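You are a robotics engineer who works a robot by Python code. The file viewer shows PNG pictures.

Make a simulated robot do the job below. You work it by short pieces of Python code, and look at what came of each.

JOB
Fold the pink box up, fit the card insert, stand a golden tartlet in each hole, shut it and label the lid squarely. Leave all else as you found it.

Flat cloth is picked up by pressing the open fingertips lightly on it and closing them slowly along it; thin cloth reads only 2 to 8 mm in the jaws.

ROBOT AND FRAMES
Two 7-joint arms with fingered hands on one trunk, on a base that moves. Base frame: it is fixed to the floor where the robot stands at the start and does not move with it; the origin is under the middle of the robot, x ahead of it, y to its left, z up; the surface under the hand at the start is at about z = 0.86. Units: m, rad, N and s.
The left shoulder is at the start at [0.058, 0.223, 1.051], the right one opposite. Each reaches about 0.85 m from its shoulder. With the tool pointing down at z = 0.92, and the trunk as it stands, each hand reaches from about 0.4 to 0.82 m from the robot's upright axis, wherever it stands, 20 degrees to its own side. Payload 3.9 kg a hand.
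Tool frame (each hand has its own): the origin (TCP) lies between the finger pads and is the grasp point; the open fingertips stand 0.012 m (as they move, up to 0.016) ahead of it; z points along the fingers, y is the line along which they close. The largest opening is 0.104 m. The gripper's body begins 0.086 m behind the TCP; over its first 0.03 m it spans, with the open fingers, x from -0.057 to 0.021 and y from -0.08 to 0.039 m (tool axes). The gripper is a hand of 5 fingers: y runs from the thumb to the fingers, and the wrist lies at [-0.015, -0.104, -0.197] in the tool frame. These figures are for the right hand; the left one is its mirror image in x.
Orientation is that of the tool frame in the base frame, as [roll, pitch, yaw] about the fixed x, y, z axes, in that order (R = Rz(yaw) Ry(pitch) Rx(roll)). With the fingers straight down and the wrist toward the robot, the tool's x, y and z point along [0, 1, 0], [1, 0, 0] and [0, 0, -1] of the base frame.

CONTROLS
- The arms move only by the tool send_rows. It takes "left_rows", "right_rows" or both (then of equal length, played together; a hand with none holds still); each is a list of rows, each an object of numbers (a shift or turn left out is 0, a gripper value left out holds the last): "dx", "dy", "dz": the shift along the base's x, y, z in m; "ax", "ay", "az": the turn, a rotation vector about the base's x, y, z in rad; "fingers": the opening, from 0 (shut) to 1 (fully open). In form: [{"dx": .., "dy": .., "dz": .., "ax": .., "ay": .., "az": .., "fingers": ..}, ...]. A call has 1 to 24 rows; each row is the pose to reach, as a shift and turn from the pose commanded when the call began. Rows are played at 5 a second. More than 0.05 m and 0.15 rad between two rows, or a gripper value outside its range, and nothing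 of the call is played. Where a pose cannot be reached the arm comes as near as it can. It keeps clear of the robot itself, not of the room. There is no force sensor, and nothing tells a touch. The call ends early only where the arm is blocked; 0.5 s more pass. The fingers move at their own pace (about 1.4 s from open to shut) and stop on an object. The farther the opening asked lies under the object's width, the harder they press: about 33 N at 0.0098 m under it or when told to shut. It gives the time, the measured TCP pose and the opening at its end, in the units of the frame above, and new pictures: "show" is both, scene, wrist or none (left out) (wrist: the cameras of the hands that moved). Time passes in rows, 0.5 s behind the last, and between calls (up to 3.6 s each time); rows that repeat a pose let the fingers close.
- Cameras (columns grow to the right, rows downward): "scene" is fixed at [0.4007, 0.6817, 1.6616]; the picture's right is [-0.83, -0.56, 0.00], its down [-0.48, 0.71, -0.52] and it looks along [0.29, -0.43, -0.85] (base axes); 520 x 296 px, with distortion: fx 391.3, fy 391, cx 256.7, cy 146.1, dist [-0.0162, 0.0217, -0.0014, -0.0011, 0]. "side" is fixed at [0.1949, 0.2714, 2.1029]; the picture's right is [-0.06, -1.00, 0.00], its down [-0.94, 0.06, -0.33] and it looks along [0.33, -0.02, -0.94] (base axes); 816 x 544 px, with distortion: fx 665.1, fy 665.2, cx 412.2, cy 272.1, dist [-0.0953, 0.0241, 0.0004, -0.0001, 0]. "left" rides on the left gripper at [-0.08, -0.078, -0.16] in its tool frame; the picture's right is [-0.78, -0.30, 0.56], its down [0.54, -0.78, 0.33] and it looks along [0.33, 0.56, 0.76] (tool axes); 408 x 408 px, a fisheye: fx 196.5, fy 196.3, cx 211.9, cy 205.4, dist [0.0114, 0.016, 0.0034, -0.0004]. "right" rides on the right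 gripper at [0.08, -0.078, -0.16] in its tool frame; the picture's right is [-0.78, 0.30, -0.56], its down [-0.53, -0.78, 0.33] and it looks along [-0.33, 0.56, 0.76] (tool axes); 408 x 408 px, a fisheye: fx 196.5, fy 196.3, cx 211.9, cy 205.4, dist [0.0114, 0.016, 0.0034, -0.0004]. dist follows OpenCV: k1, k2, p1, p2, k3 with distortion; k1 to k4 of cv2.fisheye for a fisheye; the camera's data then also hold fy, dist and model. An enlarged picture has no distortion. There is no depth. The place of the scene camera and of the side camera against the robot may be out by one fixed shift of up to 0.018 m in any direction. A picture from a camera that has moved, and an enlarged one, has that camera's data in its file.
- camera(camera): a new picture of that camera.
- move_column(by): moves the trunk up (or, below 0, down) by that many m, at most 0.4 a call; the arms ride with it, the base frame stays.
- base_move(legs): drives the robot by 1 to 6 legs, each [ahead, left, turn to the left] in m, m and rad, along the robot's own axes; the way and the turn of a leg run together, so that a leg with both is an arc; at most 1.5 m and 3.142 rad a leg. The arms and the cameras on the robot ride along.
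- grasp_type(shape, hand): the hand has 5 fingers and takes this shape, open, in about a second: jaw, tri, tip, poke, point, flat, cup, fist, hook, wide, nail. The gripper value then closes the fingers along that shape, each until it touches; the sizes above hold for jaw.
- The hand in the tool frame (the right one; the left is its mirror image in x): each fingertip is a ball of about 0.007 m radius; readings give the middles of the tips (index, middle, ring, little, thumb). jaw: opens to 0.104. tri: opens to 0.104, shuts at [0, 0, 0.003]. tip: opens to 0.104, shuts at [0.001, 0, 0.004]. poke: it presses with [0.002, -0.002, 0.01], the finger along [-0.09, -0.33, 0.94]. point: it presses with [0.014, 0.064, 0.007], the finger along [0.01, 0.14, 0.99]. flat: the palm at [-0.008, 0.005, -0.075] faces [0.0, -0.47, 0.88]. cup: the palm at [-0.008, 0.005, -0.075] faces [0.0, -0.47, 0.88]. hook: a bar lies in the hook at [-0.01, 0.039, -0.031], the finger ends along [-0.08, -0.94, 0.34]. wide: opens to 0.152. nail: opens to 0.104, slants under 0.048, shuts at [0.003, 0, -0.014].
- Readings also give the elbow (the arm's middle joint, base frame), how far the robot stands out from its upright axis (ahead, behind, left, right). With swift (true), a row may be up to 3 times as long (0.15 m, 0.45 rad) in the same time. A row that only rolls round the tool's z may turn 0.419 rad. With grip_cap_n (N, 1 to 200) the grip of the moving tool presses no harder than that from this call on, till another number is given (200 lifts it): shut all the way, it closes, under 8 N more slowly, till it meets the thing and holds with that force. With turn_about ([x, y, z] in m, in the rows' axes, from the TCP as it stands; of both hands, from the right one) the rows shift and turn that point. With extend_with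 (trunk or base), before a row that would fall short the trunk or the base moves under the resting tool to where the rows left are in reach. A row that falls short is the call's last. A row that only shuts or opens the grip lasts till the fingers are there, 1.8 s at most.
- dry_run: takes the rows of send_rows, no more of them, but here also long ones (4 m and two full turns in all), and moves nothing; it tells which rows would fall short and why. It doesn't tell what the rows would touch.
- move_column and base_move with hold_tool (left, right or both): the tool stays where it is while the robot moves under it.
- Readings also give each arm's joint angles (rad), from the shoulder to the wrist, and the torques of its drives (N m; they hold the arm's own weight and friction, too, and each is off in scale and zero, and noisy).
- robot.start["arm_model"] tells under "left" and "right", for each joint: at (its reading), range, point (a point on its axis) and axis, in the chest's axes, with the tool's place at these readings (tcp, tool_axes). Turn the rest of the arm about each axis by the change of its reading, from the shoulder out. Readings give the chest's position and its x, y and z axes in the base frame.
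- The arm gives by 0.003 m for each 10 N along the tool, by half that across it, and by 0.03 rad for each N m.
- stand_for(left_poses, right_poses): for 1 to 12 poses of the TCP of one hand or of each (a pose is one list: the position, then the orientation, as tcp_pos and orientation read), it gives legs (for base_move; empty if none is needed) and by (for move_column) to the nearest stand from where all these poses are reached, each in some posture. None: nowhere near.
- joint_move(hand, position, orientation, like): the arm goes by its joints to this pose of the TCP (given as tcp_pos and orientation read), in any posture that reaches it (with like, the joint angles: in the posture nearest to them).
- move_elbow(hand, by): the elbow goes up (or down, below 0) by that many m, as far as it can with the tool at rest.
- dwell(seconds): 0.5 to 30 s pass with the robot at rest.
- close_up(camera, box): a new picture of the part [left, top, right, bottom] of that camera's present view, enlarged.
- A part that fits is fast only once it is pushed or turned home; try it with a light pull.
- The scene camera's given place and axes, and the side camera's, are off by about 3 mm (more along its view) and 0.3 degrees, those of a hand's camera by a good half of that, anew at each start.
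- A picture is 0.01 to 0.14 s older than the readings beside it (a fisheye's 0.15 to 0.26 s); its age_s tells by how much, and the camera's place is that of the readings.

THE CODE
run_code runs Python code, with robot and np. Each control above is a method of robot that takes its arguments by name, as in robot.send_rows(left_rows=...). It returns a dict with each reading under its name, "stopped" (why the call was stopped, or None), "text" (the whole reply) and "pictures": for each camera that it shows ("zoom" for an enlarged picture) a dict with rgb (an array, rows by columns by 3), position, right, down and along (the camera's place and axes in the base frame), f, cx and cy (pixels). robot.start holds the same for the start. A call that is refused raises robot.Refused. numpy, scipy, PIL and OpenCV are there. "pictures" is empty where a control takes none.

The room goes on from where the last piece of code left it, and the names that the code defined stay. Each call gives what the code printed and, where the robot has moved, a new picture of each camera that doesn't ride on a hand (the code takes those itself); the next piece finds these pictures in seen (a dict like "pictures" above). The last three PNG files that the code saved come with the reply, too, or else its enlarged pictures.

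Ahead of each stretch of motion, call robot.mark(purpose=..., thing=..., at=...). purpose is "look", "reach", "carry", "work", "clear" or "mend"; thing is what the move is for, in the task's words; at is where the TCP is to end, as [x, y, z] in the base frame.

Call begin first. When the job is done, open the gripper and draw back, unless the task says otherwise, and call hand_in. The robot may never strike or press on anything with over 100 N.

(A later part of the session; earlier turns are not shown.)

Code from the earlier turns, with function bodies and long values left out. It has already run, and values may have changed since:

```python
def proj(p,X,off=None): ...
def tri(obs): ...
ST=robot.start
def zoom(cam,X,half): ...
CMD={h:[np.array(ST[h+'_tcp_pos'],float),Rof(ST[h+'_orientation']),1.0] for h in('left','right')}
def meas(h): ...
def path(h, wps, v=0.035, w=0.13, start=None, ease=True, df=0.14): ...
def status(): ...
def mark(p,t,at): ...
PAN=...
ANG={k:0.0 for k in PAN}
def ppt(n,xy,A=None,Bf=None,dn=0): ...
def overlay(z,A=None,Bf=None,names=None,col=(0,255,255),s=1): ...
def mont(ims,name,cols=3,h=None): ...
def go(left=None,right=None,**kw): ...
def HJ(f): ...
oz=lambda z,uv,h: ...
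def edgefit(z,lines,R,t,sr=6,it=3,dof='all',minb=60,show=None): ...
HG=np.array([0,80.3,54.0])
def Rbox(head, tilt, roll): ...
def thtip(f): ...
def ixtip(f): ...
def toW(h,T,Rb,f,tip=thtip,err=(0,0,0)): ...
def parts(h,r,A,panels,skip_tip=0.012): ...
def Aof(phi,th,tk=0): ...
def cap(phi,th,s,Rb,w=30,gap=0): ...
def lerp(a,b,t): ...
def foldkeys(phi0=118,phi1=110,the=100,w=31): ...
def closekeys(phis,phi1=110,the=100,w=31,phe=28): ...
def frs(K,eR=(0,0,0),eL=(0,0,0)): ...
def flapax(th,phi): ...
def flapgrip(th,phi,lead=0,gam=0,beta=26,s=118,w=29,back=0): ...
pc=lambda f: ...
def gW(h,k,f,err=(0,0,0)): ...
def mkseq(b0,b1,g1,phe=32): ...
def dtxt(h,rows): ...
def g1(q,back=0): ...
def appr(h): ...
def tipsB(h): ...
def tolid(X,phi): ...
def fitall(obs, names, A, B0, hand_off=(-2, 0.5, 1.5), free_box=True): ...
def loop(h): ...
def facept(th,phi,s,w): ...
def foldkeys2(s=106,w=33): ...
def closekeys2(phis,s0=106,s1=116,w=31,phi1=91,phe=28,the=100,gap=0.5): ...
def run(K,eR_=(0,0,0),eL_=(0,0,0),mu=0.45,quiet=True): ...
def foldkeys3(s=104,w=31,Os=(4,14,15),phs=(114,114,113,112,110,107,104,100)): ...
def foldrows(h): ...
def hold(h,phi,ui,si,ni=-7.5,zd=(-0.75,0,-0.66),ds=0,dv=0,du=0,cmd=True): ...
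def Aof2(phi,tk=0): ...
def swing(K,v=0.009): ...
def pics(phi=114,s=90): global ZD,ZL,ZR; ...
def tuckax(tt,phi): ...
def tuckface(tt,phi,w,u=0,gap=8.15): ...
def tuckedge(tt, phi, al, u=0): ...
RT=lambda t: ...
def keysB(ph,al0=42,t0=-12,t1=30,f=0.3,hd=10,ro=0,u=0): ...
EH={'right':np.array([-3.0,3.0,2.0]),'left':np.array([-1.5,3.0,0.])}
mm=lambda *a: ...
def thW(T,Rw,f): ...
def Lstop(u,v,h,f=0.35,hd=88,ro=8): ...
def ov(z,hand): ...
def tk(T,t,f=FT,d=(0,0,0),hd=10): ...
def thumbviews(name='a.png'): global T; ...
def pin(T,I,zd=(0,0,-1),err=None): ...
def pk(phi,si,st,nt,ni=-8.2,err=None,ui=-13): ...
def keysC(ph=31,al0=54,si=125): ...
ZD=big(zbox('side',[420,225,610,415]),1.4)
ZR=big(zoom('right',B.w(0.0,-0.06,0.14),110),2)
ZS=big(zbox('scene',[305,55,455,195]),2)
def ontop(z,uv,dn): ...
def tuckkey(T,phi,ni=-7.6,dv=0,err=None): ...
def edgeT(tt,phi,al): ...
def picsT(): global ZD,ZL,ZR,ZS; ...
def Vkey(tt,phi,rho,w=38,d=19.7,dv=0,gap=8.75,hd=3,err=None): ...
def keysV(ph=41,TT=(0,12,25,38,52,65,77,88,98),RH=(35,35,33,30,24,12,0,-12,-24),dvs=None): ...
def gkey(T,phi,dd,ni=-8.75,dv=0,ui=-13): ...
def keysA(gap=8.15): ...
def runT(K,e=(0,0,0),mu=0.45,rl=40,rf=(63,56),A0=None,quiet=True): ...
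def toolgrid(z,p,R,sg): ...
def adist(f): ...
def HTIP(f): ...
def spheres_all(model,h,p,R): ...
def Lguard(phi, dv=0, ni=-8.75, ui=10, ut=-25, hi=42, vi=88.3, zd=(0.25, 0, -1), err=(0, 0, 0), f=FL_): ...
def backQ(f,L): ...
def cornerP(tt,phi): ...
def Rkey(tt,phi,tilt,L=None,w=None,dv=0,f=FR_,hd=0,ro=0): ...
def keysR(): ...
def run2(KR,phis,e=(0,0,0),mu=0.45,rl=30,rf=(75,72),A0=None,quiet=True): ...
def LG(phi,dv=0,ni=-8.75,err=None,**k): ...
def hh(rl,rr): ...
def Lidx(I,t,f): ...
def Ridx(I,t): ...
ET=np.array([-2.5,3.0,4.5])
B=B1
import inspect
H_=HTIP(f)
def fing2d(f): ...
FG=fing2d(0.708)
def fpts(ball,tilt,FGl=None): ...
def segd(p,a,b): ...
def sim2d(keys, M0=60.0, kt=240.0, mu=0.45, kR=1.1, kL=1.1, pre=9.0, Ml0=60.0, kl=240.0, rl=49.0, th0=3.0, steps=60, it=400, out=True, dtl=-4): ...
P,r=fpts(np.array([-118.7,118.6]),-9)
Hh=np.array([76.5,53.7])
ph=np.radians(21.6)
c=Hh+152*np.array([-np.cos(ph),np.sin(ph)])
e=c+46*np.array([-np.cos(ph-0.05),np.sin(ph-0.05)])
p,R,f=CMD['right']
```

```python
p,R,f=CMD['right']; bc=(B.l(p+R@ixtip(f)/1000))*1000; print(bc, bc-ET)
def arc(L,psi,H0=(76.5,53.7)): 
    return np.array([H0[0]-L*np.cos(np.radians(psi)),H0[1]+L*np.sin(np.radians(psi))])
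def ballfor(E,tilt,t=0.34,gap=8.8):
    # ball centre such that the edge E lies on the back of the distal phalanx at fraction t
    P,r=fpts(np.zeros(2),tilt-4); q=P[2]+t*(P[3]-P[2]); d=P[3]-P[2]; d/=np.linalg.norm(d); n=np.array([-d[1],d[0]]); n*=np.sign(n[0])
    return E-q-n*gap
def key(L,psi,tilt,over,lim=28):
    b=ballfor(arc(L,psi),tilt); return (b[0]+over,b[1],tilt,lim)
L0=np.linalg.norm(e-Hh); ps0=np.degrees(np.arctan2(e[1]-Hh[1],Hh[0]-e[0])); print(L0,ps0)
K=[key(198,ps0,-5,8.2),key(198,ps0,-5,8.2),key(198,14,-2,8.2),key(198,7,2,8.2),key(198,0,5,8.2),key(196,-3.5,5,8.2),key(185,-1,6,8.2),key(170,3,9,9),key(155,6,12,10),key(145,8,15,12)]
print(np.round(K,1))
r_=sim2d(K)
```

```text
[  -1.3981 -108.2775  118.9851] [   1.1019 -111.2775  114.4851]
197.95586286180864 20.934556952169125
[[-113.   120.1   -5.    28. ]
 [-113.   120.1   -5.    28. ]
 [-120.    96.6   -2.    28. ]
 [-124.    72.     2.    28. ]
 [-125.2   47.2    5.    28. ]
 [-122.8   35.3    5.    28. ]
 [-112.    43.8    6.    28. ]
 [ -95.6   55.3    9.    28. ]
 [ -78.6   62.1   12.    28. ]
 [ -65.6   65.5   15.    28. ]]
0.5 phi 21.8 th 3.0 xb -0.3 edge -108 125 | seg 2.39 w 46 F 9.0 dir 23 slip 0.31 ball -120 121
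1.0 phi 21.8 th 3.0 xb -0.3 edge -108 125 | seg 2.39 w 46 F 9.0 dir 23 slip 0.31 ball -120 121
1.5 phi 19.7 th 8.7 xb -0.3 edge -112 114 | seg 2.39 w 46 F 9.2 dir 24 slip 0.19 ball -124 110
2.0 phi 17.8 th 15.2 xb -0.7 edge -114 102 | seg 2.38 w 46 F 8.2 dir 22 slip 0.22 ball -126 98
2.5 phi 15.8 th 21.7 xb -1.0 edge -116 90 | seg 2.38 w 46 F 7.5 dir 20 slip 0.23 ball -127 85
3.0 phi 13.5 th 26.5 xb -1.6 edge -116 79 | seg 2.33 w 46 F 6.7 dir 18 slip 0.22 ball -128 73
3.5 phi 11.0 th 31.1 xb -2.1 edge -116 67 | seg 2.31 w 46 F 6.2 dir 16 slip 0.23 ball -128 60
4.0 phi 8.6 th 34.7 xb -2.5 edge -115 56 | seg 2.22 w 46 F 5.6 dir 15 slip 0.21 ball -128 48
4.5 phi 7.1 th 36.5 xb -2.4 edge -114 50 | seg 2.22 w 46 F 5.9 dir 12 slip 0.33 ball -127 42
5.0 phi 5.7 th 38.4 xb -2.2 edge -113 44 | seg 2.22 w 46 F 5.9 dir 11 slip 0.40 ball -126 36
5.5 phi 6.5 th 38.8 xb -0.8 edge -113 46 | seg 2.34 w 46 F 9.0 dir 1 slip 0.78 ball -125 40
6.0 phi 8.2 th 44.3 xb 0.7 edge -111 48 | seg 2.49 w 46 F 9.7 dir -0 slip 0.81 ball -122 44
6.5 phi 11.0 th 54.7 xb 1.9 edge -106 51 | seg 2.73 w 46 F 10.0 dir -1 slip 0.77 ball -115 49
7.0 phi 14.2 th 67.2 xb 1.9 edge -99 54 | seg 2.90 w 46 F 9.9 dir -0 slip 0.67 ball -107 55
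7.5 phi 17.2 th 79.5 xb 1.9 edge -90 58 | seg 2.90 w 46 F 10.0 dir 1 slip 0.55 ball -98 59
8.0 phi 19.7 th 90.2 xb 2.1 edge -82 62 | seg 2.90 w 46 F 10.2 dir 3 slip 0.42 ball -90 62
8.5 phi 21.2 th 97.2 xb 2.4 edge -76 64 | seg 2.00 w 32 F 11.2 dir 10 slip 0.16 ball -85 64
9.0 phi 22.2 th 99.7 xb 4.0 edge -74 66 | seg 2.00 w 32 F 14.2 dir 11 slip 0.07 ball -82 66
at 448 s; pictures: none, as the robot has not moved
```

```python
FR=CMD['right'][2]
def RBall(v,h,tilt,u=1.1):
    return toW('right',np.array([u,v,h]),Rbox(0,tilt,0),FR,tip=ixtip,err=ET)
r0=RBall(-111.28,114.49,-5); print(r0[0]-CMD['right'][0], np.abs(r0[1]-CMD['right'][1]).max())
def kk(L,psi,tilt,over,o=(1.7,-5.0)):
    k=key(L,psi,tilt,over); return RBall(k[0]+o[0],k[1]+o[1],tilt)
wps=[kk(198,17.5,-3.5,8.2),kk(198,14,-2,8.2),kk(198,11,0,8.2)]
rows=path('right',wps,v=0.009)
print(len(rows)); print(dtxt('right',rows))
```

```text
[0.     0.0004 0.    ] 0.008661433106136032
6
every row is in reach
at 448 s; pictures: scene, side
```

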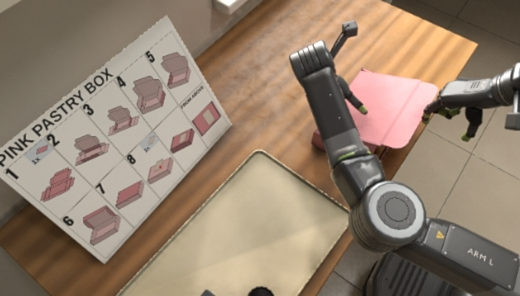

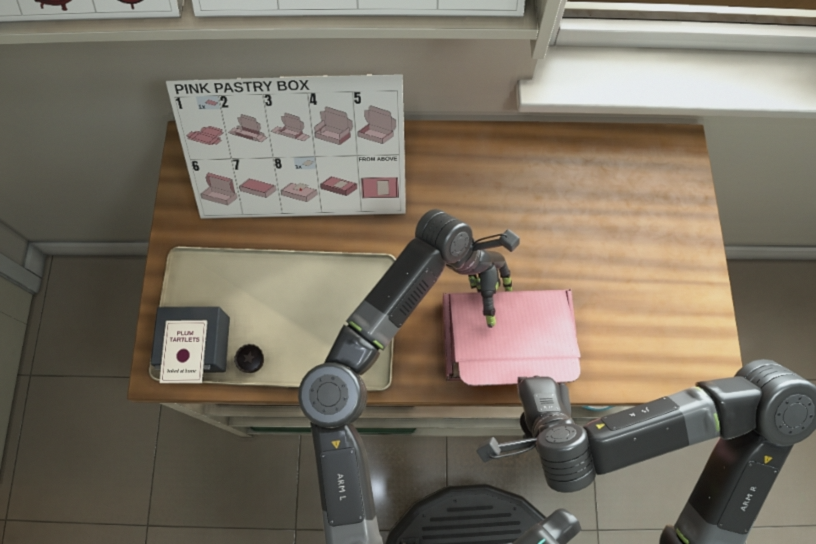

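```python
mark('work','tuck flap of the pink box',rows[-1][0])
go(None,rows)
print(tipsB('right'),tipsB('left'))
picsT()
```

```text
left tcp [0.5267 0.0835 0.9363] err mm [4.  1.1 0.3] rot [ 0.1 -1.1  1. ] w 0.0875 elbow [0.3528, 0.3728, 1.087] q [1.852, 0.185, -1.515, 0.904, 2.049, -1.473, 0.536]
right tcp [0.3108 0.067  0.9489] err mm [-6.8 -0.3  0.3] rot [ 0.1 -0.4  0.1] w 0.0743 elbow [0.2967, -0.2257, 1.1962] q [2.244, 0.422, -1.567, 2.419, 1.44, -1.646, 2.011]
t 449.5 chest [-0.0095, 0.1092, 1.055]
[[  -1.0566 -124.6978   85.1266]
 [  -1.0517 -212.6008   85.1596]] [[  0.0318  83.2413  44.1349]
 [-43.5236   8.2942 102.4969]]
at 449 s; pictures: scene, side, a.png, b.png, c.png
```

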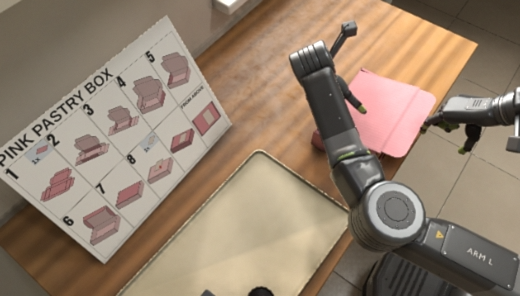

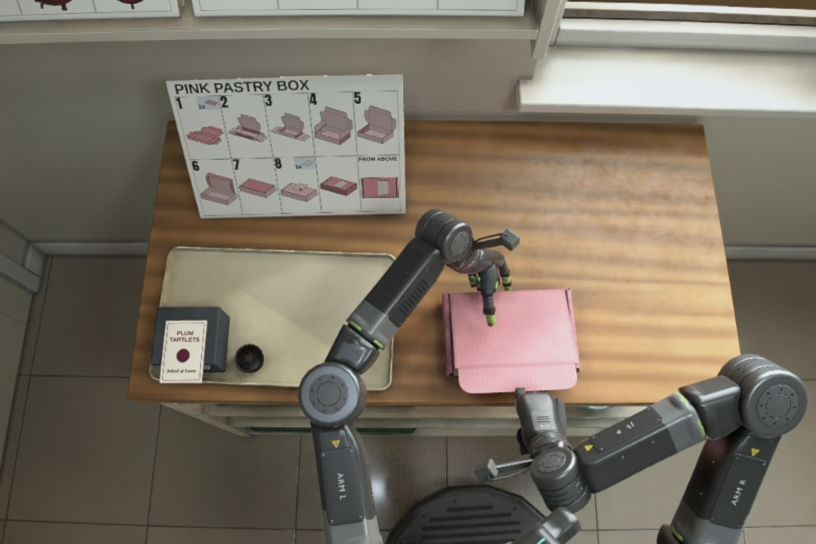

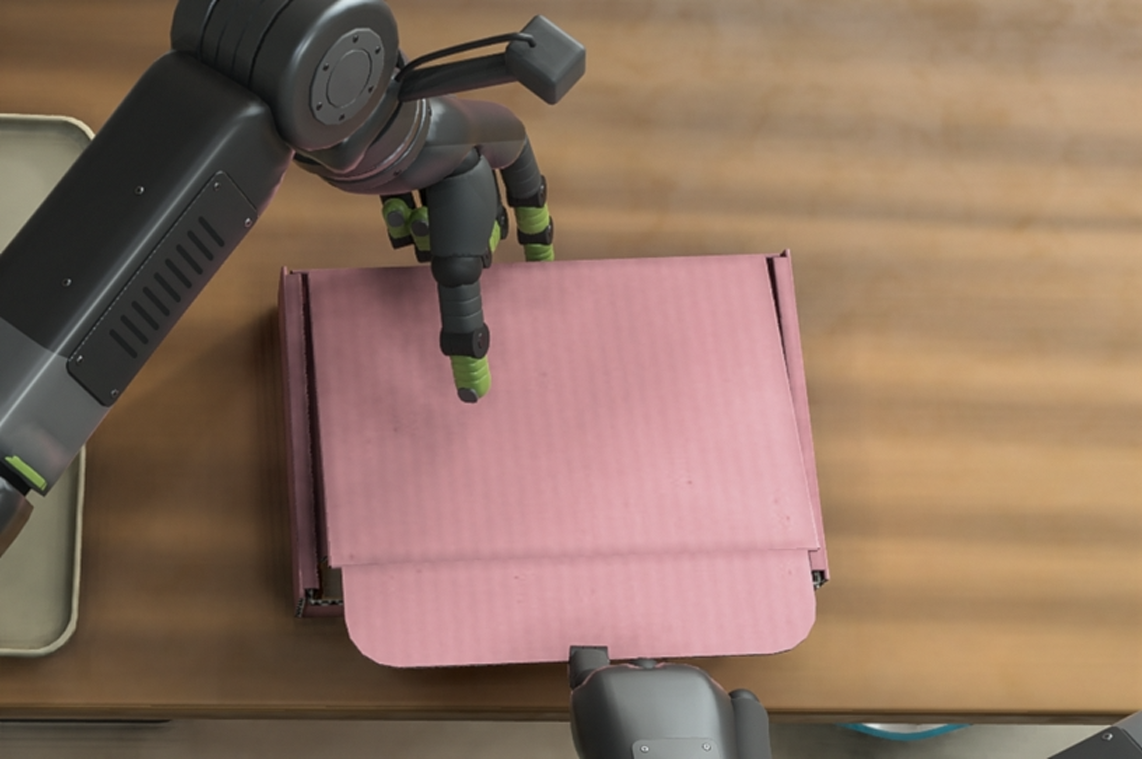

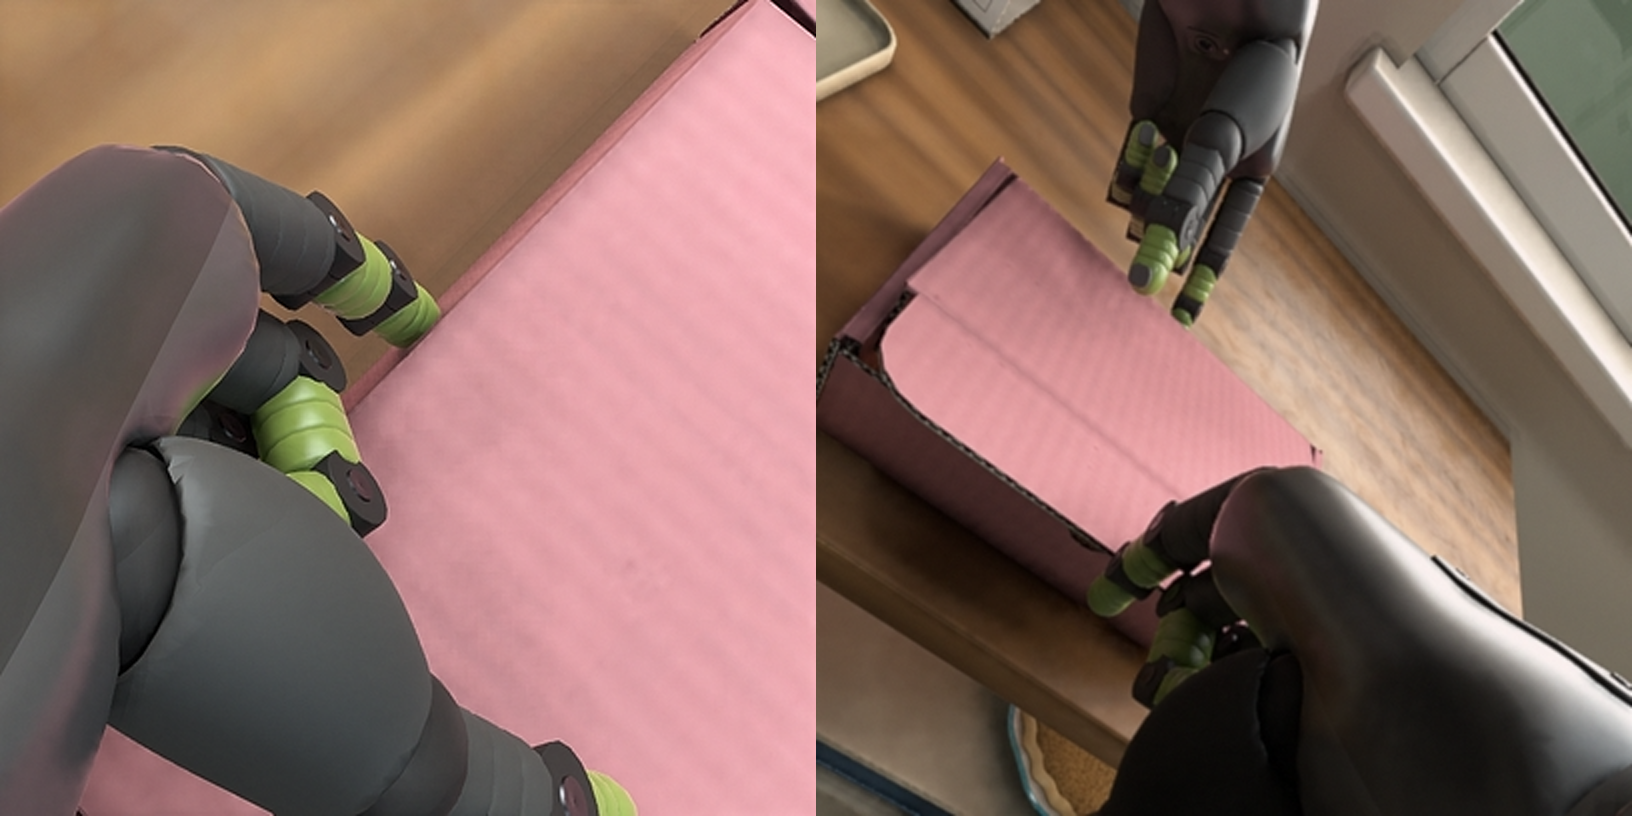

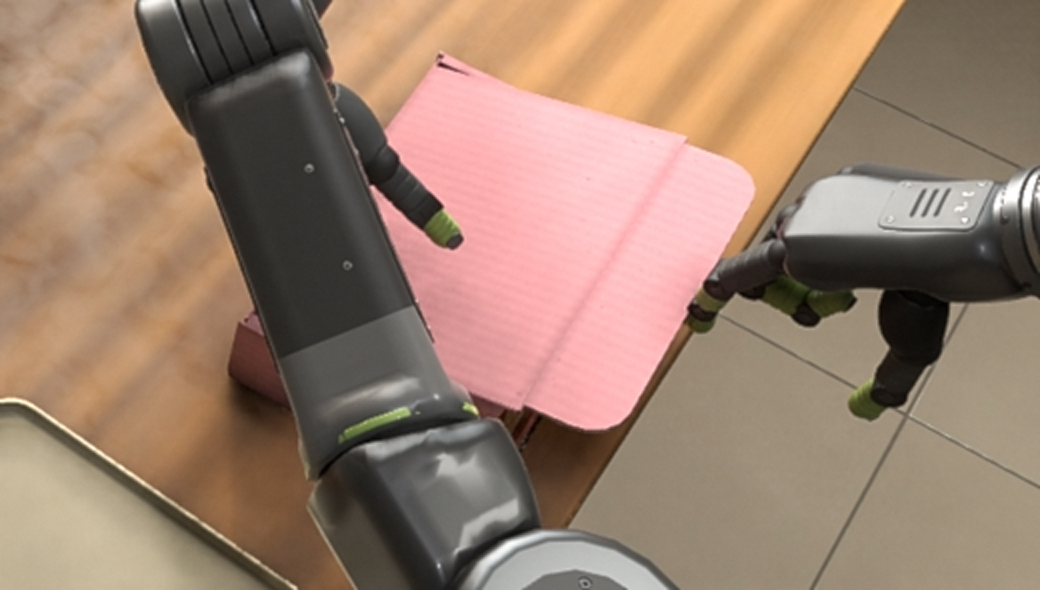

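```python
print(ST['right_fingertips'][0],ST['left_fingertips'][0],ST['right_joint torques'],ST['left_joint torques'])
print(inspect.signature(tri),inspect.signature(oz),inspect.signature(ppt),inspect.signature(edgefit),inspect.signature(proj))
print({k:v for k,v in PAN.items() if k in('lid','tuck','Bk','F')})
print(ZD['rgb'].shape,ZS['rgb'].shape,ZR['rgb'].shape)
A=dict(ANG); A['lid']=77.5;A['tuck']=3
from PIL import Image
o1=overlay(ZS,A,B,['lid','tuck','F'],s=2); o2=overlay(ZR,A,B,['lid','tuck','F'],s=2); o3=overlay(ZD,A,B,['lid','tuck','F'],s=1)
for o,n in zip((o1,o2,o3),'abc'):
    (o if hasattr(o,'save') else Image.fromarray(o)).save(n+'.png')
```

```text
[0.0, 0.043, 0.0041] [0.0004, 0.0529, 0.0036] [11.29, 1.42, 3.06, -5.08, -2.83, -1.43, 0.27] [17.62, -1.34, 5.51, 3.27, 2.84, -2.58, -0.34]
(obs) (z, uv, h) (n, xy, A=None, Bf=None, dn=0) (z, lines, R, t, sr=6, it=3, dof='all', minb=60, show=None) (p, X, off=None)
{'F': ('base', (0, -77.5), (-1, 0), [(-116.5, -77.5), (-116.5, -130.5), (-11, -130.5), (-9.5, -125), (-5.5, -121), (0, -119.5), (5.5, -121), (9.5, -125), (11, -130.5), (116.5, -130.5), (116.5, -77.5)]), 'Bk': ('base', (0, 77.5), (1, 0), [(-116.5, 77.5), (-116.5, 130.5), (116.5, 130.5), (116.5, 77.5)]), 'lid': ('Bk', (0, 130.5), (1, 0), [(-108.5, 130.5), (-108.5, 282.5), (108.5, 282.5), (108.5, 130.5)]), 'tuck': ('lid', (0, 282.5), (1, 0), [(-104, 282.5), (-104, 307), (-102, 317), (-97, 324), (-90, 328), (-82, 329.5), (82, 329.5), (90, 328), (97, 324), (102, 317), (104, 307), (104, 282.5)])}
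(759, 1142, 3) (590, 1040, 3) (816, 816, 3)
at 449 s; pictures: b.png, c.png
```

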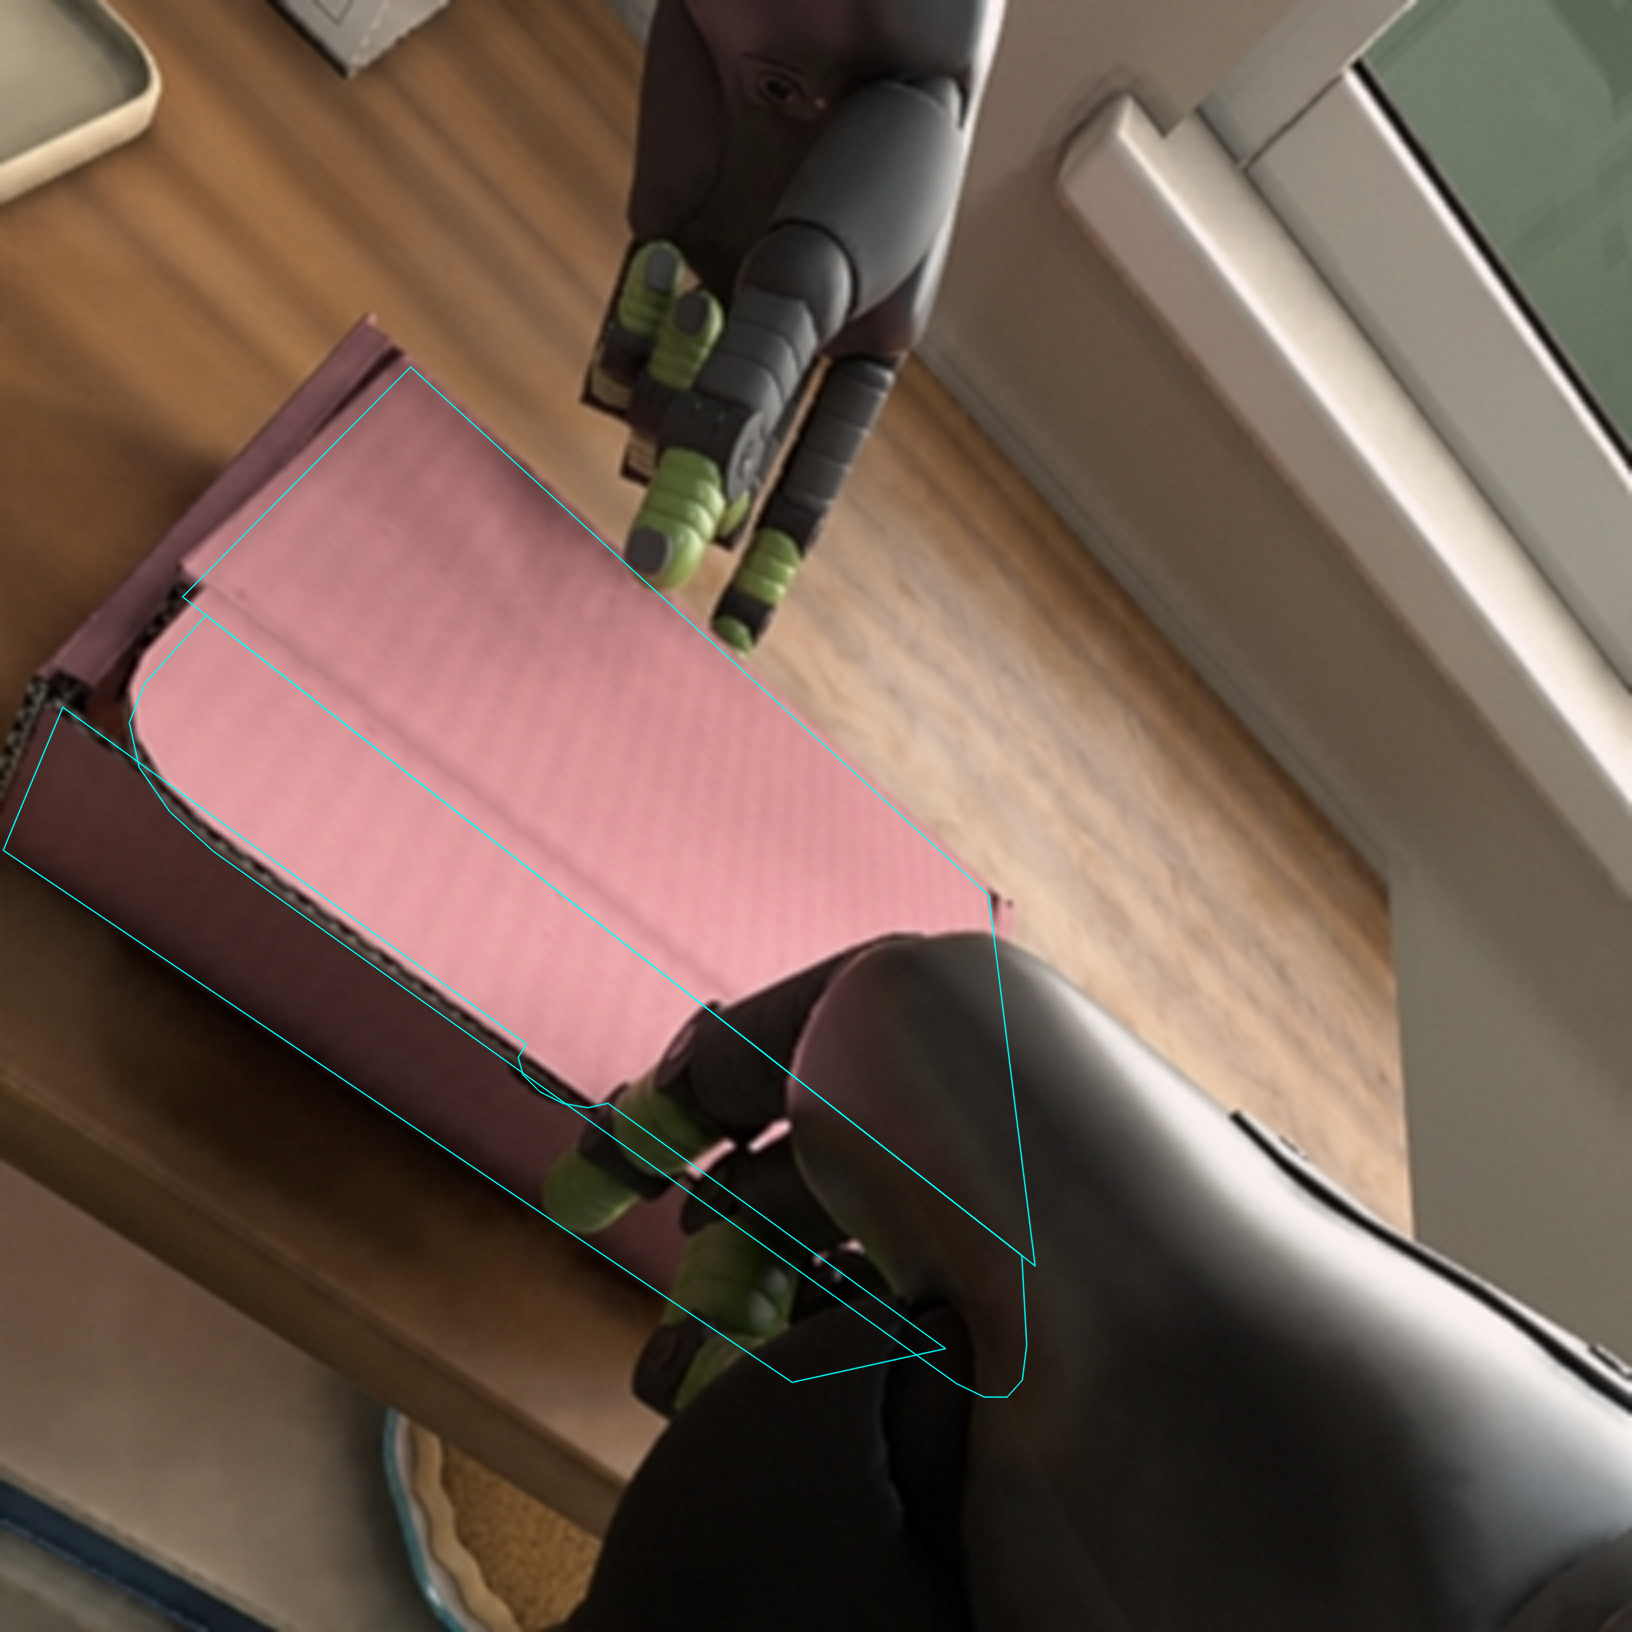

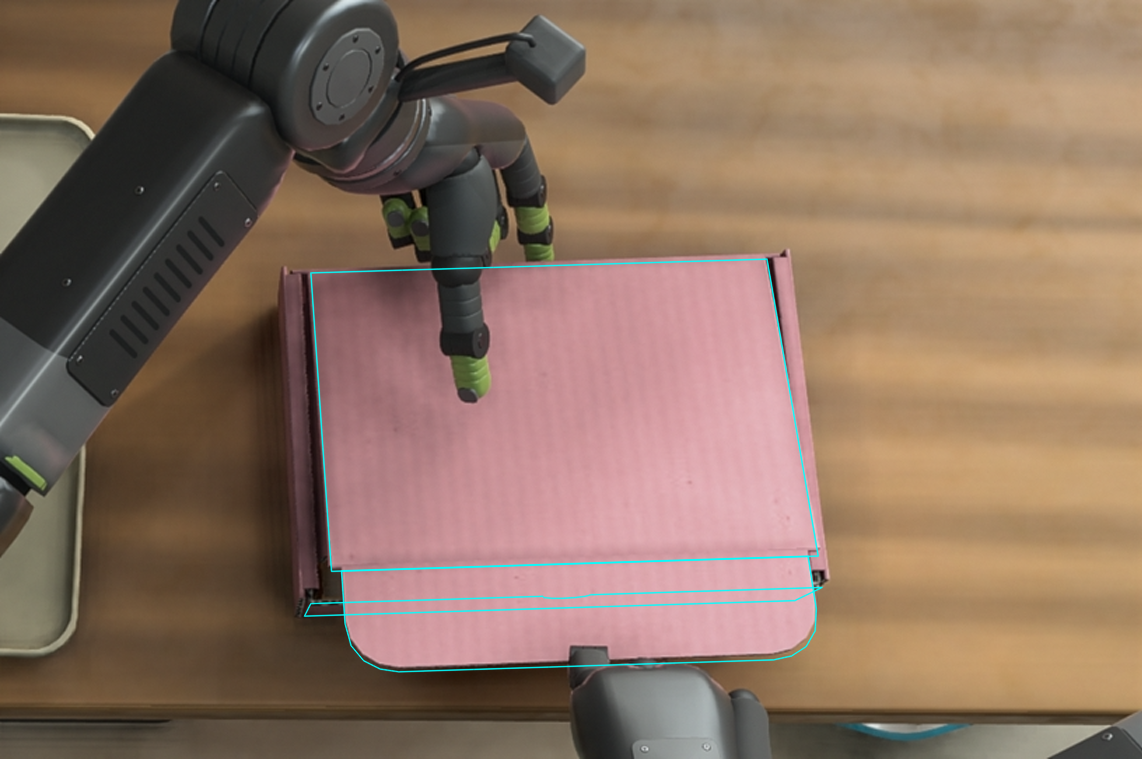

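```python
A=dict(ANG); A['lid']=77.5;A['tuck']=3
print(B.l(ppt('lid',(0,282.5),A,B,0))*1000,B.l(ppt('lid',(0,282.5),A,B,2.3))*1000,B.l(ppt('lid',(0,130.5),A,B,0))*1000)
Z1=zoom('scene',B.w(*mm(100,-95,88)) if False else B.w(mm(100,-95,88)),22)
Z2=zoom('scene',B.w(mm(-100,-95,88)),22)
Z3=zoom('side',B.w(mm(100,-95,88)),22)
Z4=zoom('side',B.w(mm(-100,-95,88)),22)
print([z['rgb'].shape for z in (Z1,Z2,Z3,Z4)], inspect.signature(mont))
ims=[np.array(Image.fromarray(np.asarray(overlay(z,A,B,['lid','tuck'],s=1))).resize((800,int(800*z['rgb'].shape[0]/z['rgb'].shape[1])))) for z in (Z1,Z2,Z3,Z4)]
Image.fromarray(np.vstack([np.hstack(ims[:2]),np.hstack(ims[2:])])).save('a.png')
```

```text
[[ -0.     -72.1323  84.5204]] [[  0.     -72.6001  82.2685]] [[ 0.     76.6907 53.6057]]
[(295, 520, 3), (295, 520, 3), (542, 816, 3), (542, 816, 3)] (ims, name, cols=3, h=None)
at 449 s; pictures: a.png
```

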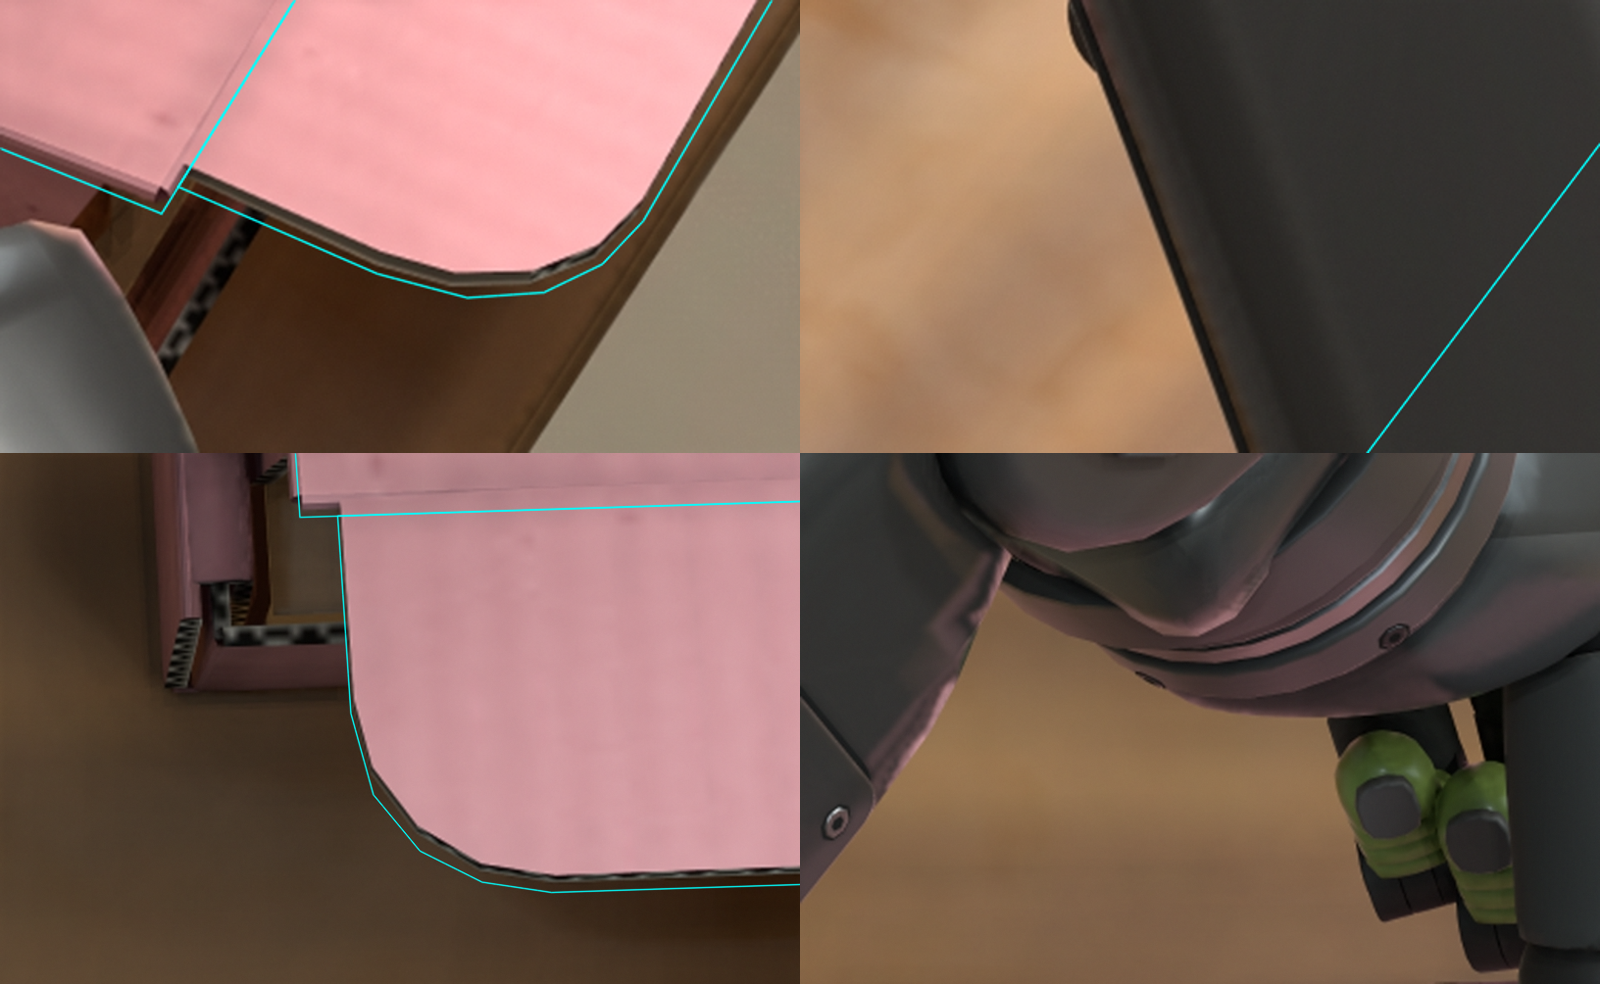

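```python
pts=[((187,166),(340,505)),((380,252),(354,703)),((455,273),(373,767)),((530,271),(418,827)),((597,246),(482,864)),((644,200),(557,875)),((160,189),(301,498))]
Q=[]
for a,b in pts:
    r=tri([(Z1,np.array(a)*520/800),(Z3,(np.array(b)-[0,453])*816/800)])
    X=r[0] if isinstance(r,tuple) else r
    Q.append(B.l(X)*1000); print(np.round(Q[-1],1), r[1] if isinstance(r,tuple) else '')
Q=np.array(Q); print('tuck slope',np.degrees(np.arctan(-np.polyfit(Q[:6,1],Q[:6,2],1)[0])),'lid',np.degrees(np.arctan2(Q[0,2]-54.8,78-Q[0,1])))
```

```text
[-104.   -71.9   89.1] [np.float64(0.00011459396920945943), np.float64(0.00011459396920944738)]
[-103.7  -95.6   91.9] [np.float64(0.000181212990856025), np.float64(0.00018121299085606602)]
[-102.1 -103.6   93.1] [np.float64(7.424361547937209e-05), np.float64(7.424361547951966e-05)]
[ -97.2 -110.7   93.5] [np.float64(7.130408643619753e-05), np.float64(7.130408643637635e-05)]
[ -90.1 -115.5   94.2] [np.float64(7.264578333128243e-05), np.float64(7.264578333120973e-05)]
[ -81.5 -117.3   94.8] [np.float64(0.00020953723196690633), np.float64(0.0002095372319668928)]
[-108.5  -70.7   88.8] [np.float64(2.0086114833065874e-05), np.float64(2.0086114832997146e-05)]
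tuck slope 6.917649365493948 lid 12.879525409774493
at 449 s; pictures: none, as the robot has not moved
```

```python
X=mm(0,-120,95)
Za=zoom('scene',X,18); Zb=zoom('right',X,40)
Rr=meas('right'); print(type(Rr),[np.shape(x) for x in Rr])
pr,Rm=Rr[0],Rr[1]
seg=[s for n,s in HTIP(0.708) if n=='index'][0]
out=[]
for z in (Za,Zb):
    s=3 if z is Za else 2
    im=np.array(Image.fromarray(z['rgb']).resize((z['rgb'].shape[1]*s,z['rgb'].shape[0]*s),Image.BICUBIC))
    import cv2
    for p_ in seg:
        Xw=pr+Rm@np.array(p_[:3])/1000; uv=np.array(proj(z,Xw)).ravel()[:2]; d=np.linalg.norm(Xw-np.array(z['position']))
        cv2.circle(im,tuple(int(x) for x in (uv+0.5)*s),int(p_[3]/1000/d*z['f']*s),(0,255,255),1)
    out.append(im)
Image.fromarray(out[0]).save('a.png'); Image.fromarray(out[1]).save('b.png')
```

```text
<class 'tuple'> [(3,), (3, 3)]
at 449 s; pictures: a.png, b.png
```

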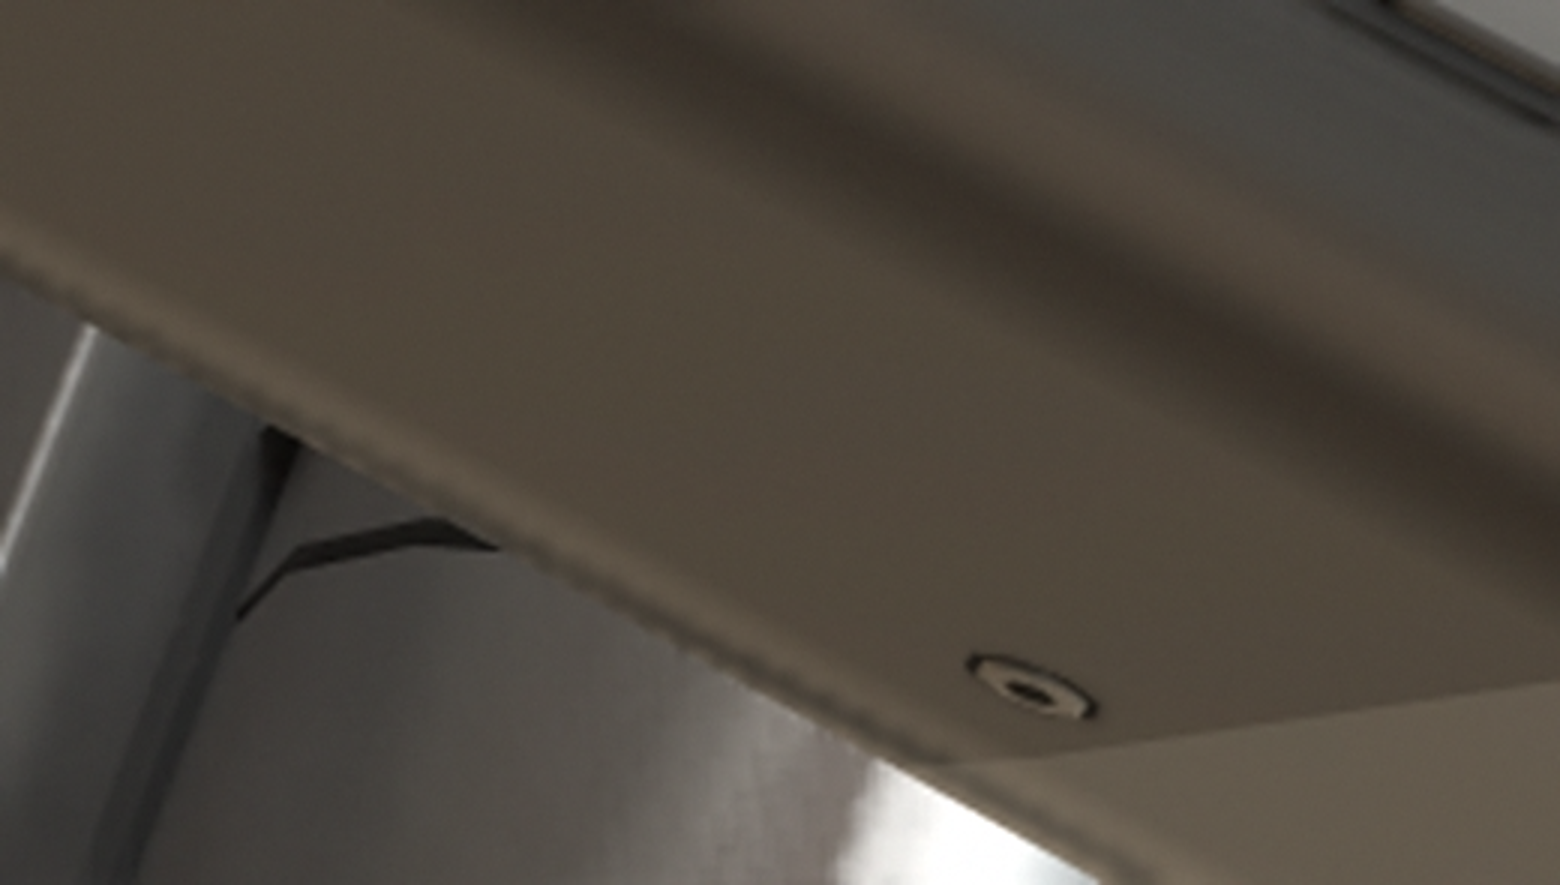

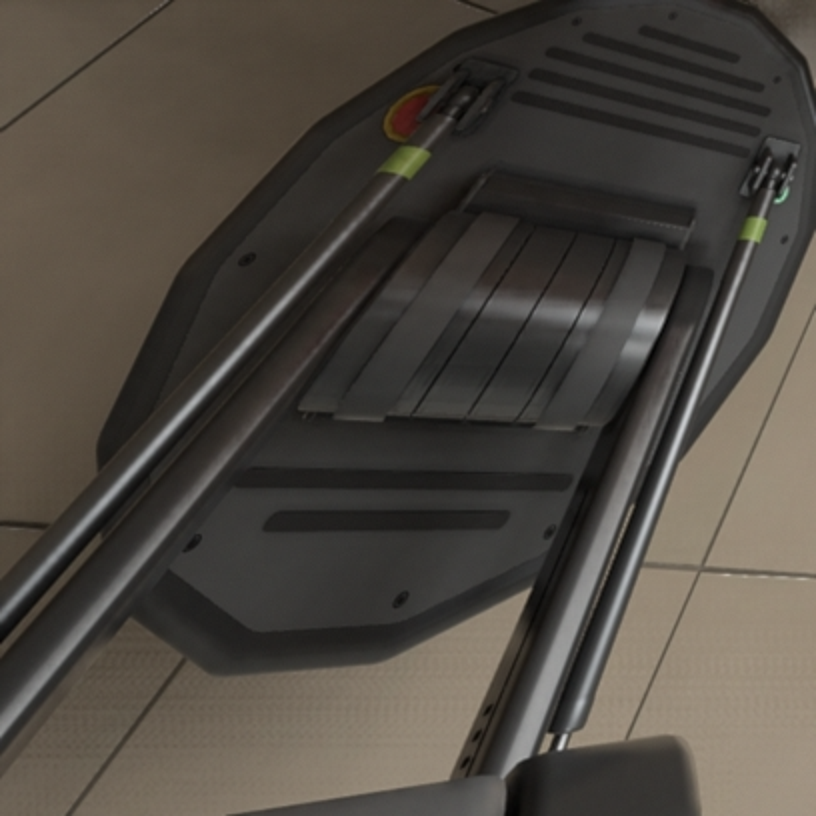

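```python
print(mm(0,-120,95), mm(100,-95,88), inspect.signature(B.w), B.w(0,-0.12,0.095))
def bw(u,v,h): return B.c+B.M@np.array([u,v,h])/1000 if False else np.array(B.w(u/1000,v/1000,h/1000))
X=bw(0,-120,95); print(X)
Za=zoom('scene',X,18); Zb=zoom('right',X,40)
out=[]
for z in (Za,Zb):
    s=3 if z is Za else 2
    im=np.array(Image.fromarray(z['rgb']).resize((z['rgb'].shape[1]*s,z['rgb'].shape[0]*s),Image.BICUBIC))
    for p_ in seg:
        Xw=pr+Rm@np.array(p_[:3])/1000; uv=np.array(proj(z,Xw)).ravel()[:2]; d=np.linalg.norm(Xw-np.array(z['position']))
        cv2.circle(im,tuple(int(x) for x in (uv+0.5)*s),int(p_[3]/1000/d*z['f']*s),(0,255,255),1)
    out.append(im)
Image.fromarray(out[0]).save('a.png'); Image.fromarray(out[1]).save('b.png')
```

```text
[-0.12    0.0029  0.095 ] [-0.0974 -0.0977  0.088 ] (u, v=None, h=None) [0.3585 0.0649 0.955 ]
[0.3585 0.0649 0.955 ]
at 449 s; pictures: a.png, b.png
```

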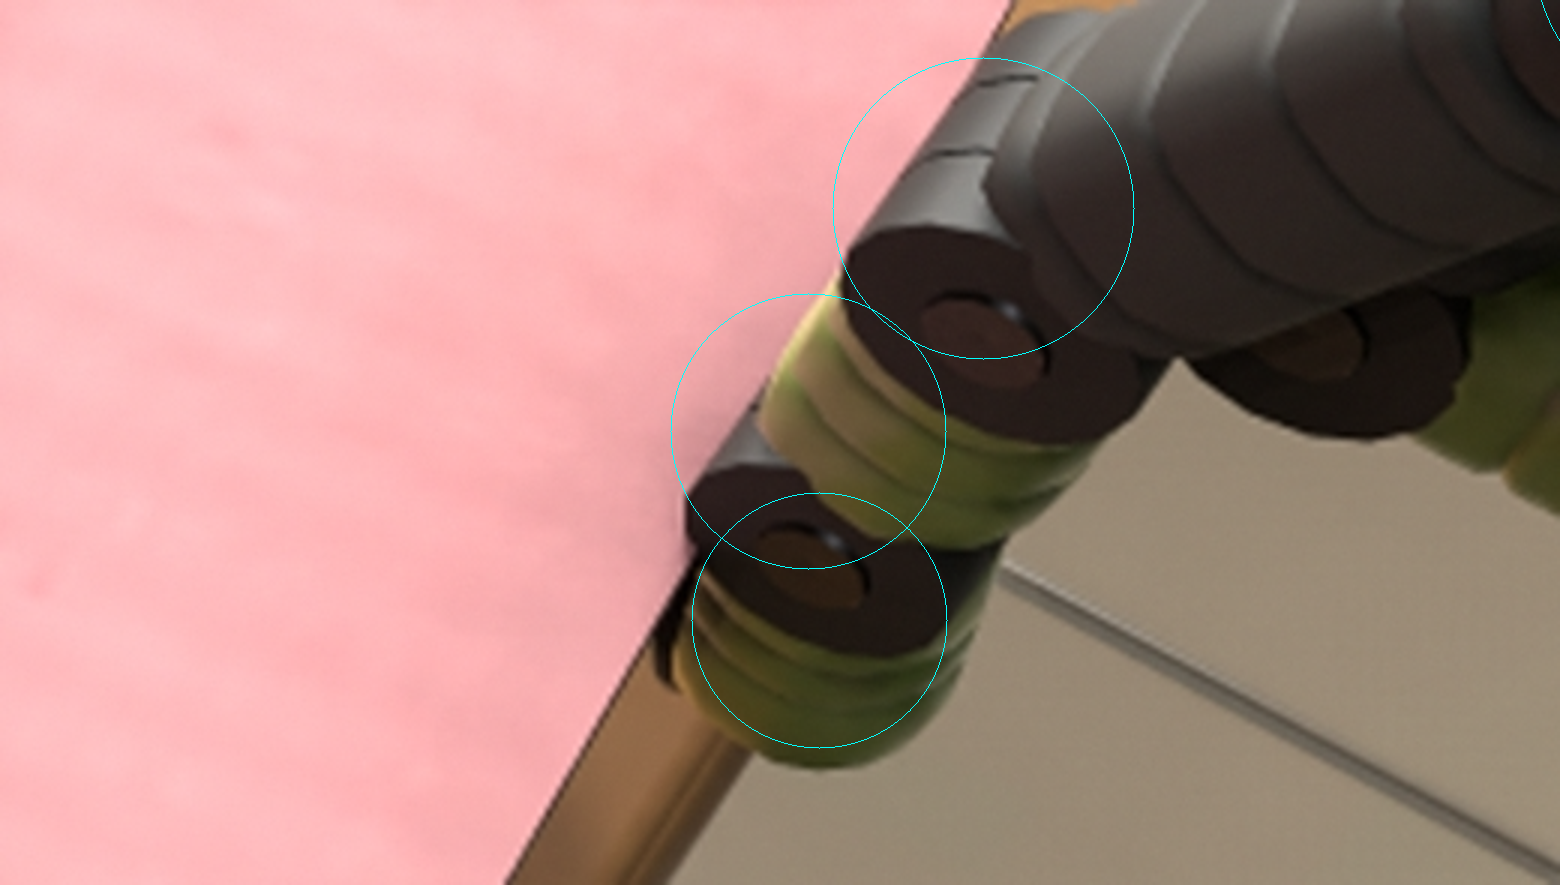

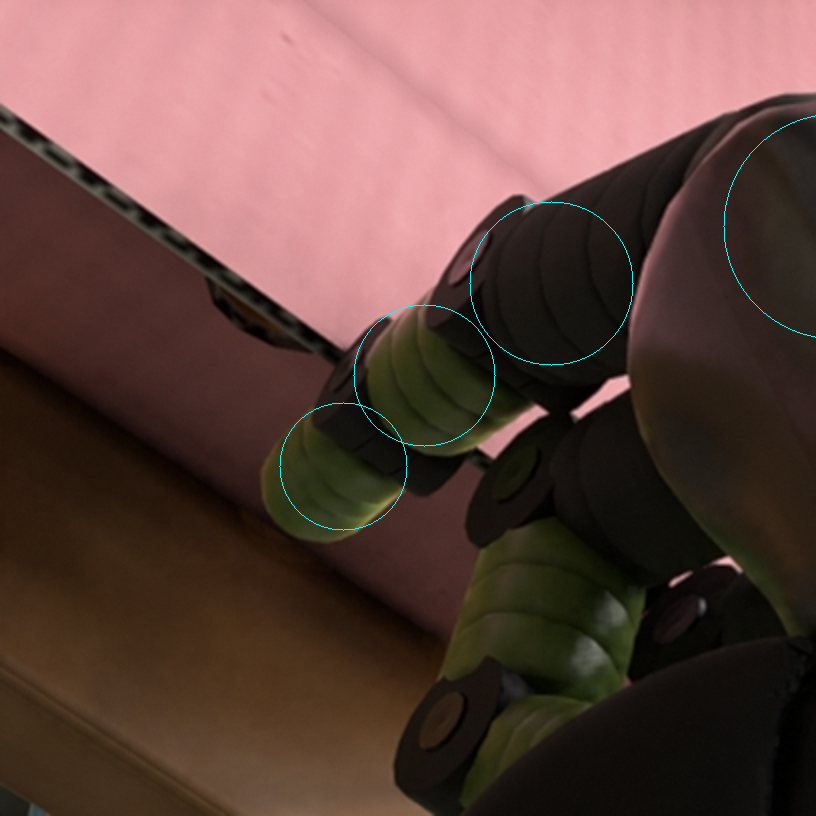

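```python
print(Zb['rgb'].shape)
for a,b in [((815,565),(341,372)),((985,338),(468,258)),((822,628),(325,478))]:
    X,e_=tri([(Za,np.array(a)/3),(Zb,np.array(b)/2)])
    print(np.round(B.l(X)*1000,1),np.round(Rm.T@(X-pr)*1000,1),np.round(e_,4))
```

```text
(408, 408, 3)
[ -10.  -122.5   98.8] [ 9.  45.3 -9.5] [0.0011 0.0011]
[ -13.7 -123.   124.3] [ 12.7  45.  -35. ] [0.0009 0.0009]
[  -0.8 -124.8   84.3] [-0.2 42.9  4.9] [0.0008 0.0008]
at 449 s; pictures: none, as the robot has not moved
```

```python
FG=np.array([[28,-78,9],[45.6,-35,8.3],[45.9,-10,7.8],[43.6,3.5,7.2]])
def effball():
    p,R,f=CMD['right']; return (B.l(p+R@ixtip(f)/1000))*1000-ET
b0=effball(); print(b0)
wps=[RBall(b0[1]+8,b0[2]-12,1.5)]
rows=path('right',wps,v=0.005); print(len(rows))
mark('work','tuck flap of the pink box',rows[-1][0])
go(None,rows)
print(tipsB('right'),tipsB('left'))
print(ST['right_fingertips'][0],ST['left_fingertips'][0],ST['right_joint torques'],ST['left_joint torques'])
picsT()
```

```text
[   1.1    -120.3303   81.0835]
5
left tcp [0.5295 0.0846 0.937 ] err mm [6.8 2.2 1. ] rot [ 0.2 -1.8  1.4] w 0.0879 elbow [0.3525, 0.3748, 1.0864] q [1.854, 0.187, -1.517, 0.902, 2.044, -1.466, 0.538]
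right tcp [0.3166 0.0671 0.9344] err mm [-8.9  0.  -1. ] rot [-0.1 -0.2  0.4] w 0.0724 elbow [0.3035, -0.2296, 1.1884] q [2.217, 0.414, -1.609, 2.436, 1.365, -1.644, 2.035]
t 451.0 chest [-0.0096, 0.1093, 1.055]
[[  -2.5691 -123.2274   71.1429]
 [  -1.0557 -206.7116   69.6728]] [[ -2.265   88.1275  45.0464]
 [-44.3377  10.5768 102.7296]]
[0.0011, 0.0386, 0.0044] [0.0014, 0.0538, 0.0025] [12.11, 2.49, 3.57, -7.15, -4.08, -2.07, 0.43] [16.75, -3.52, 5.68, 5.19, 4.13, -3.78, -0.42]
at 451 s; pictures: scene, side, a.png, b.png, c.png
```

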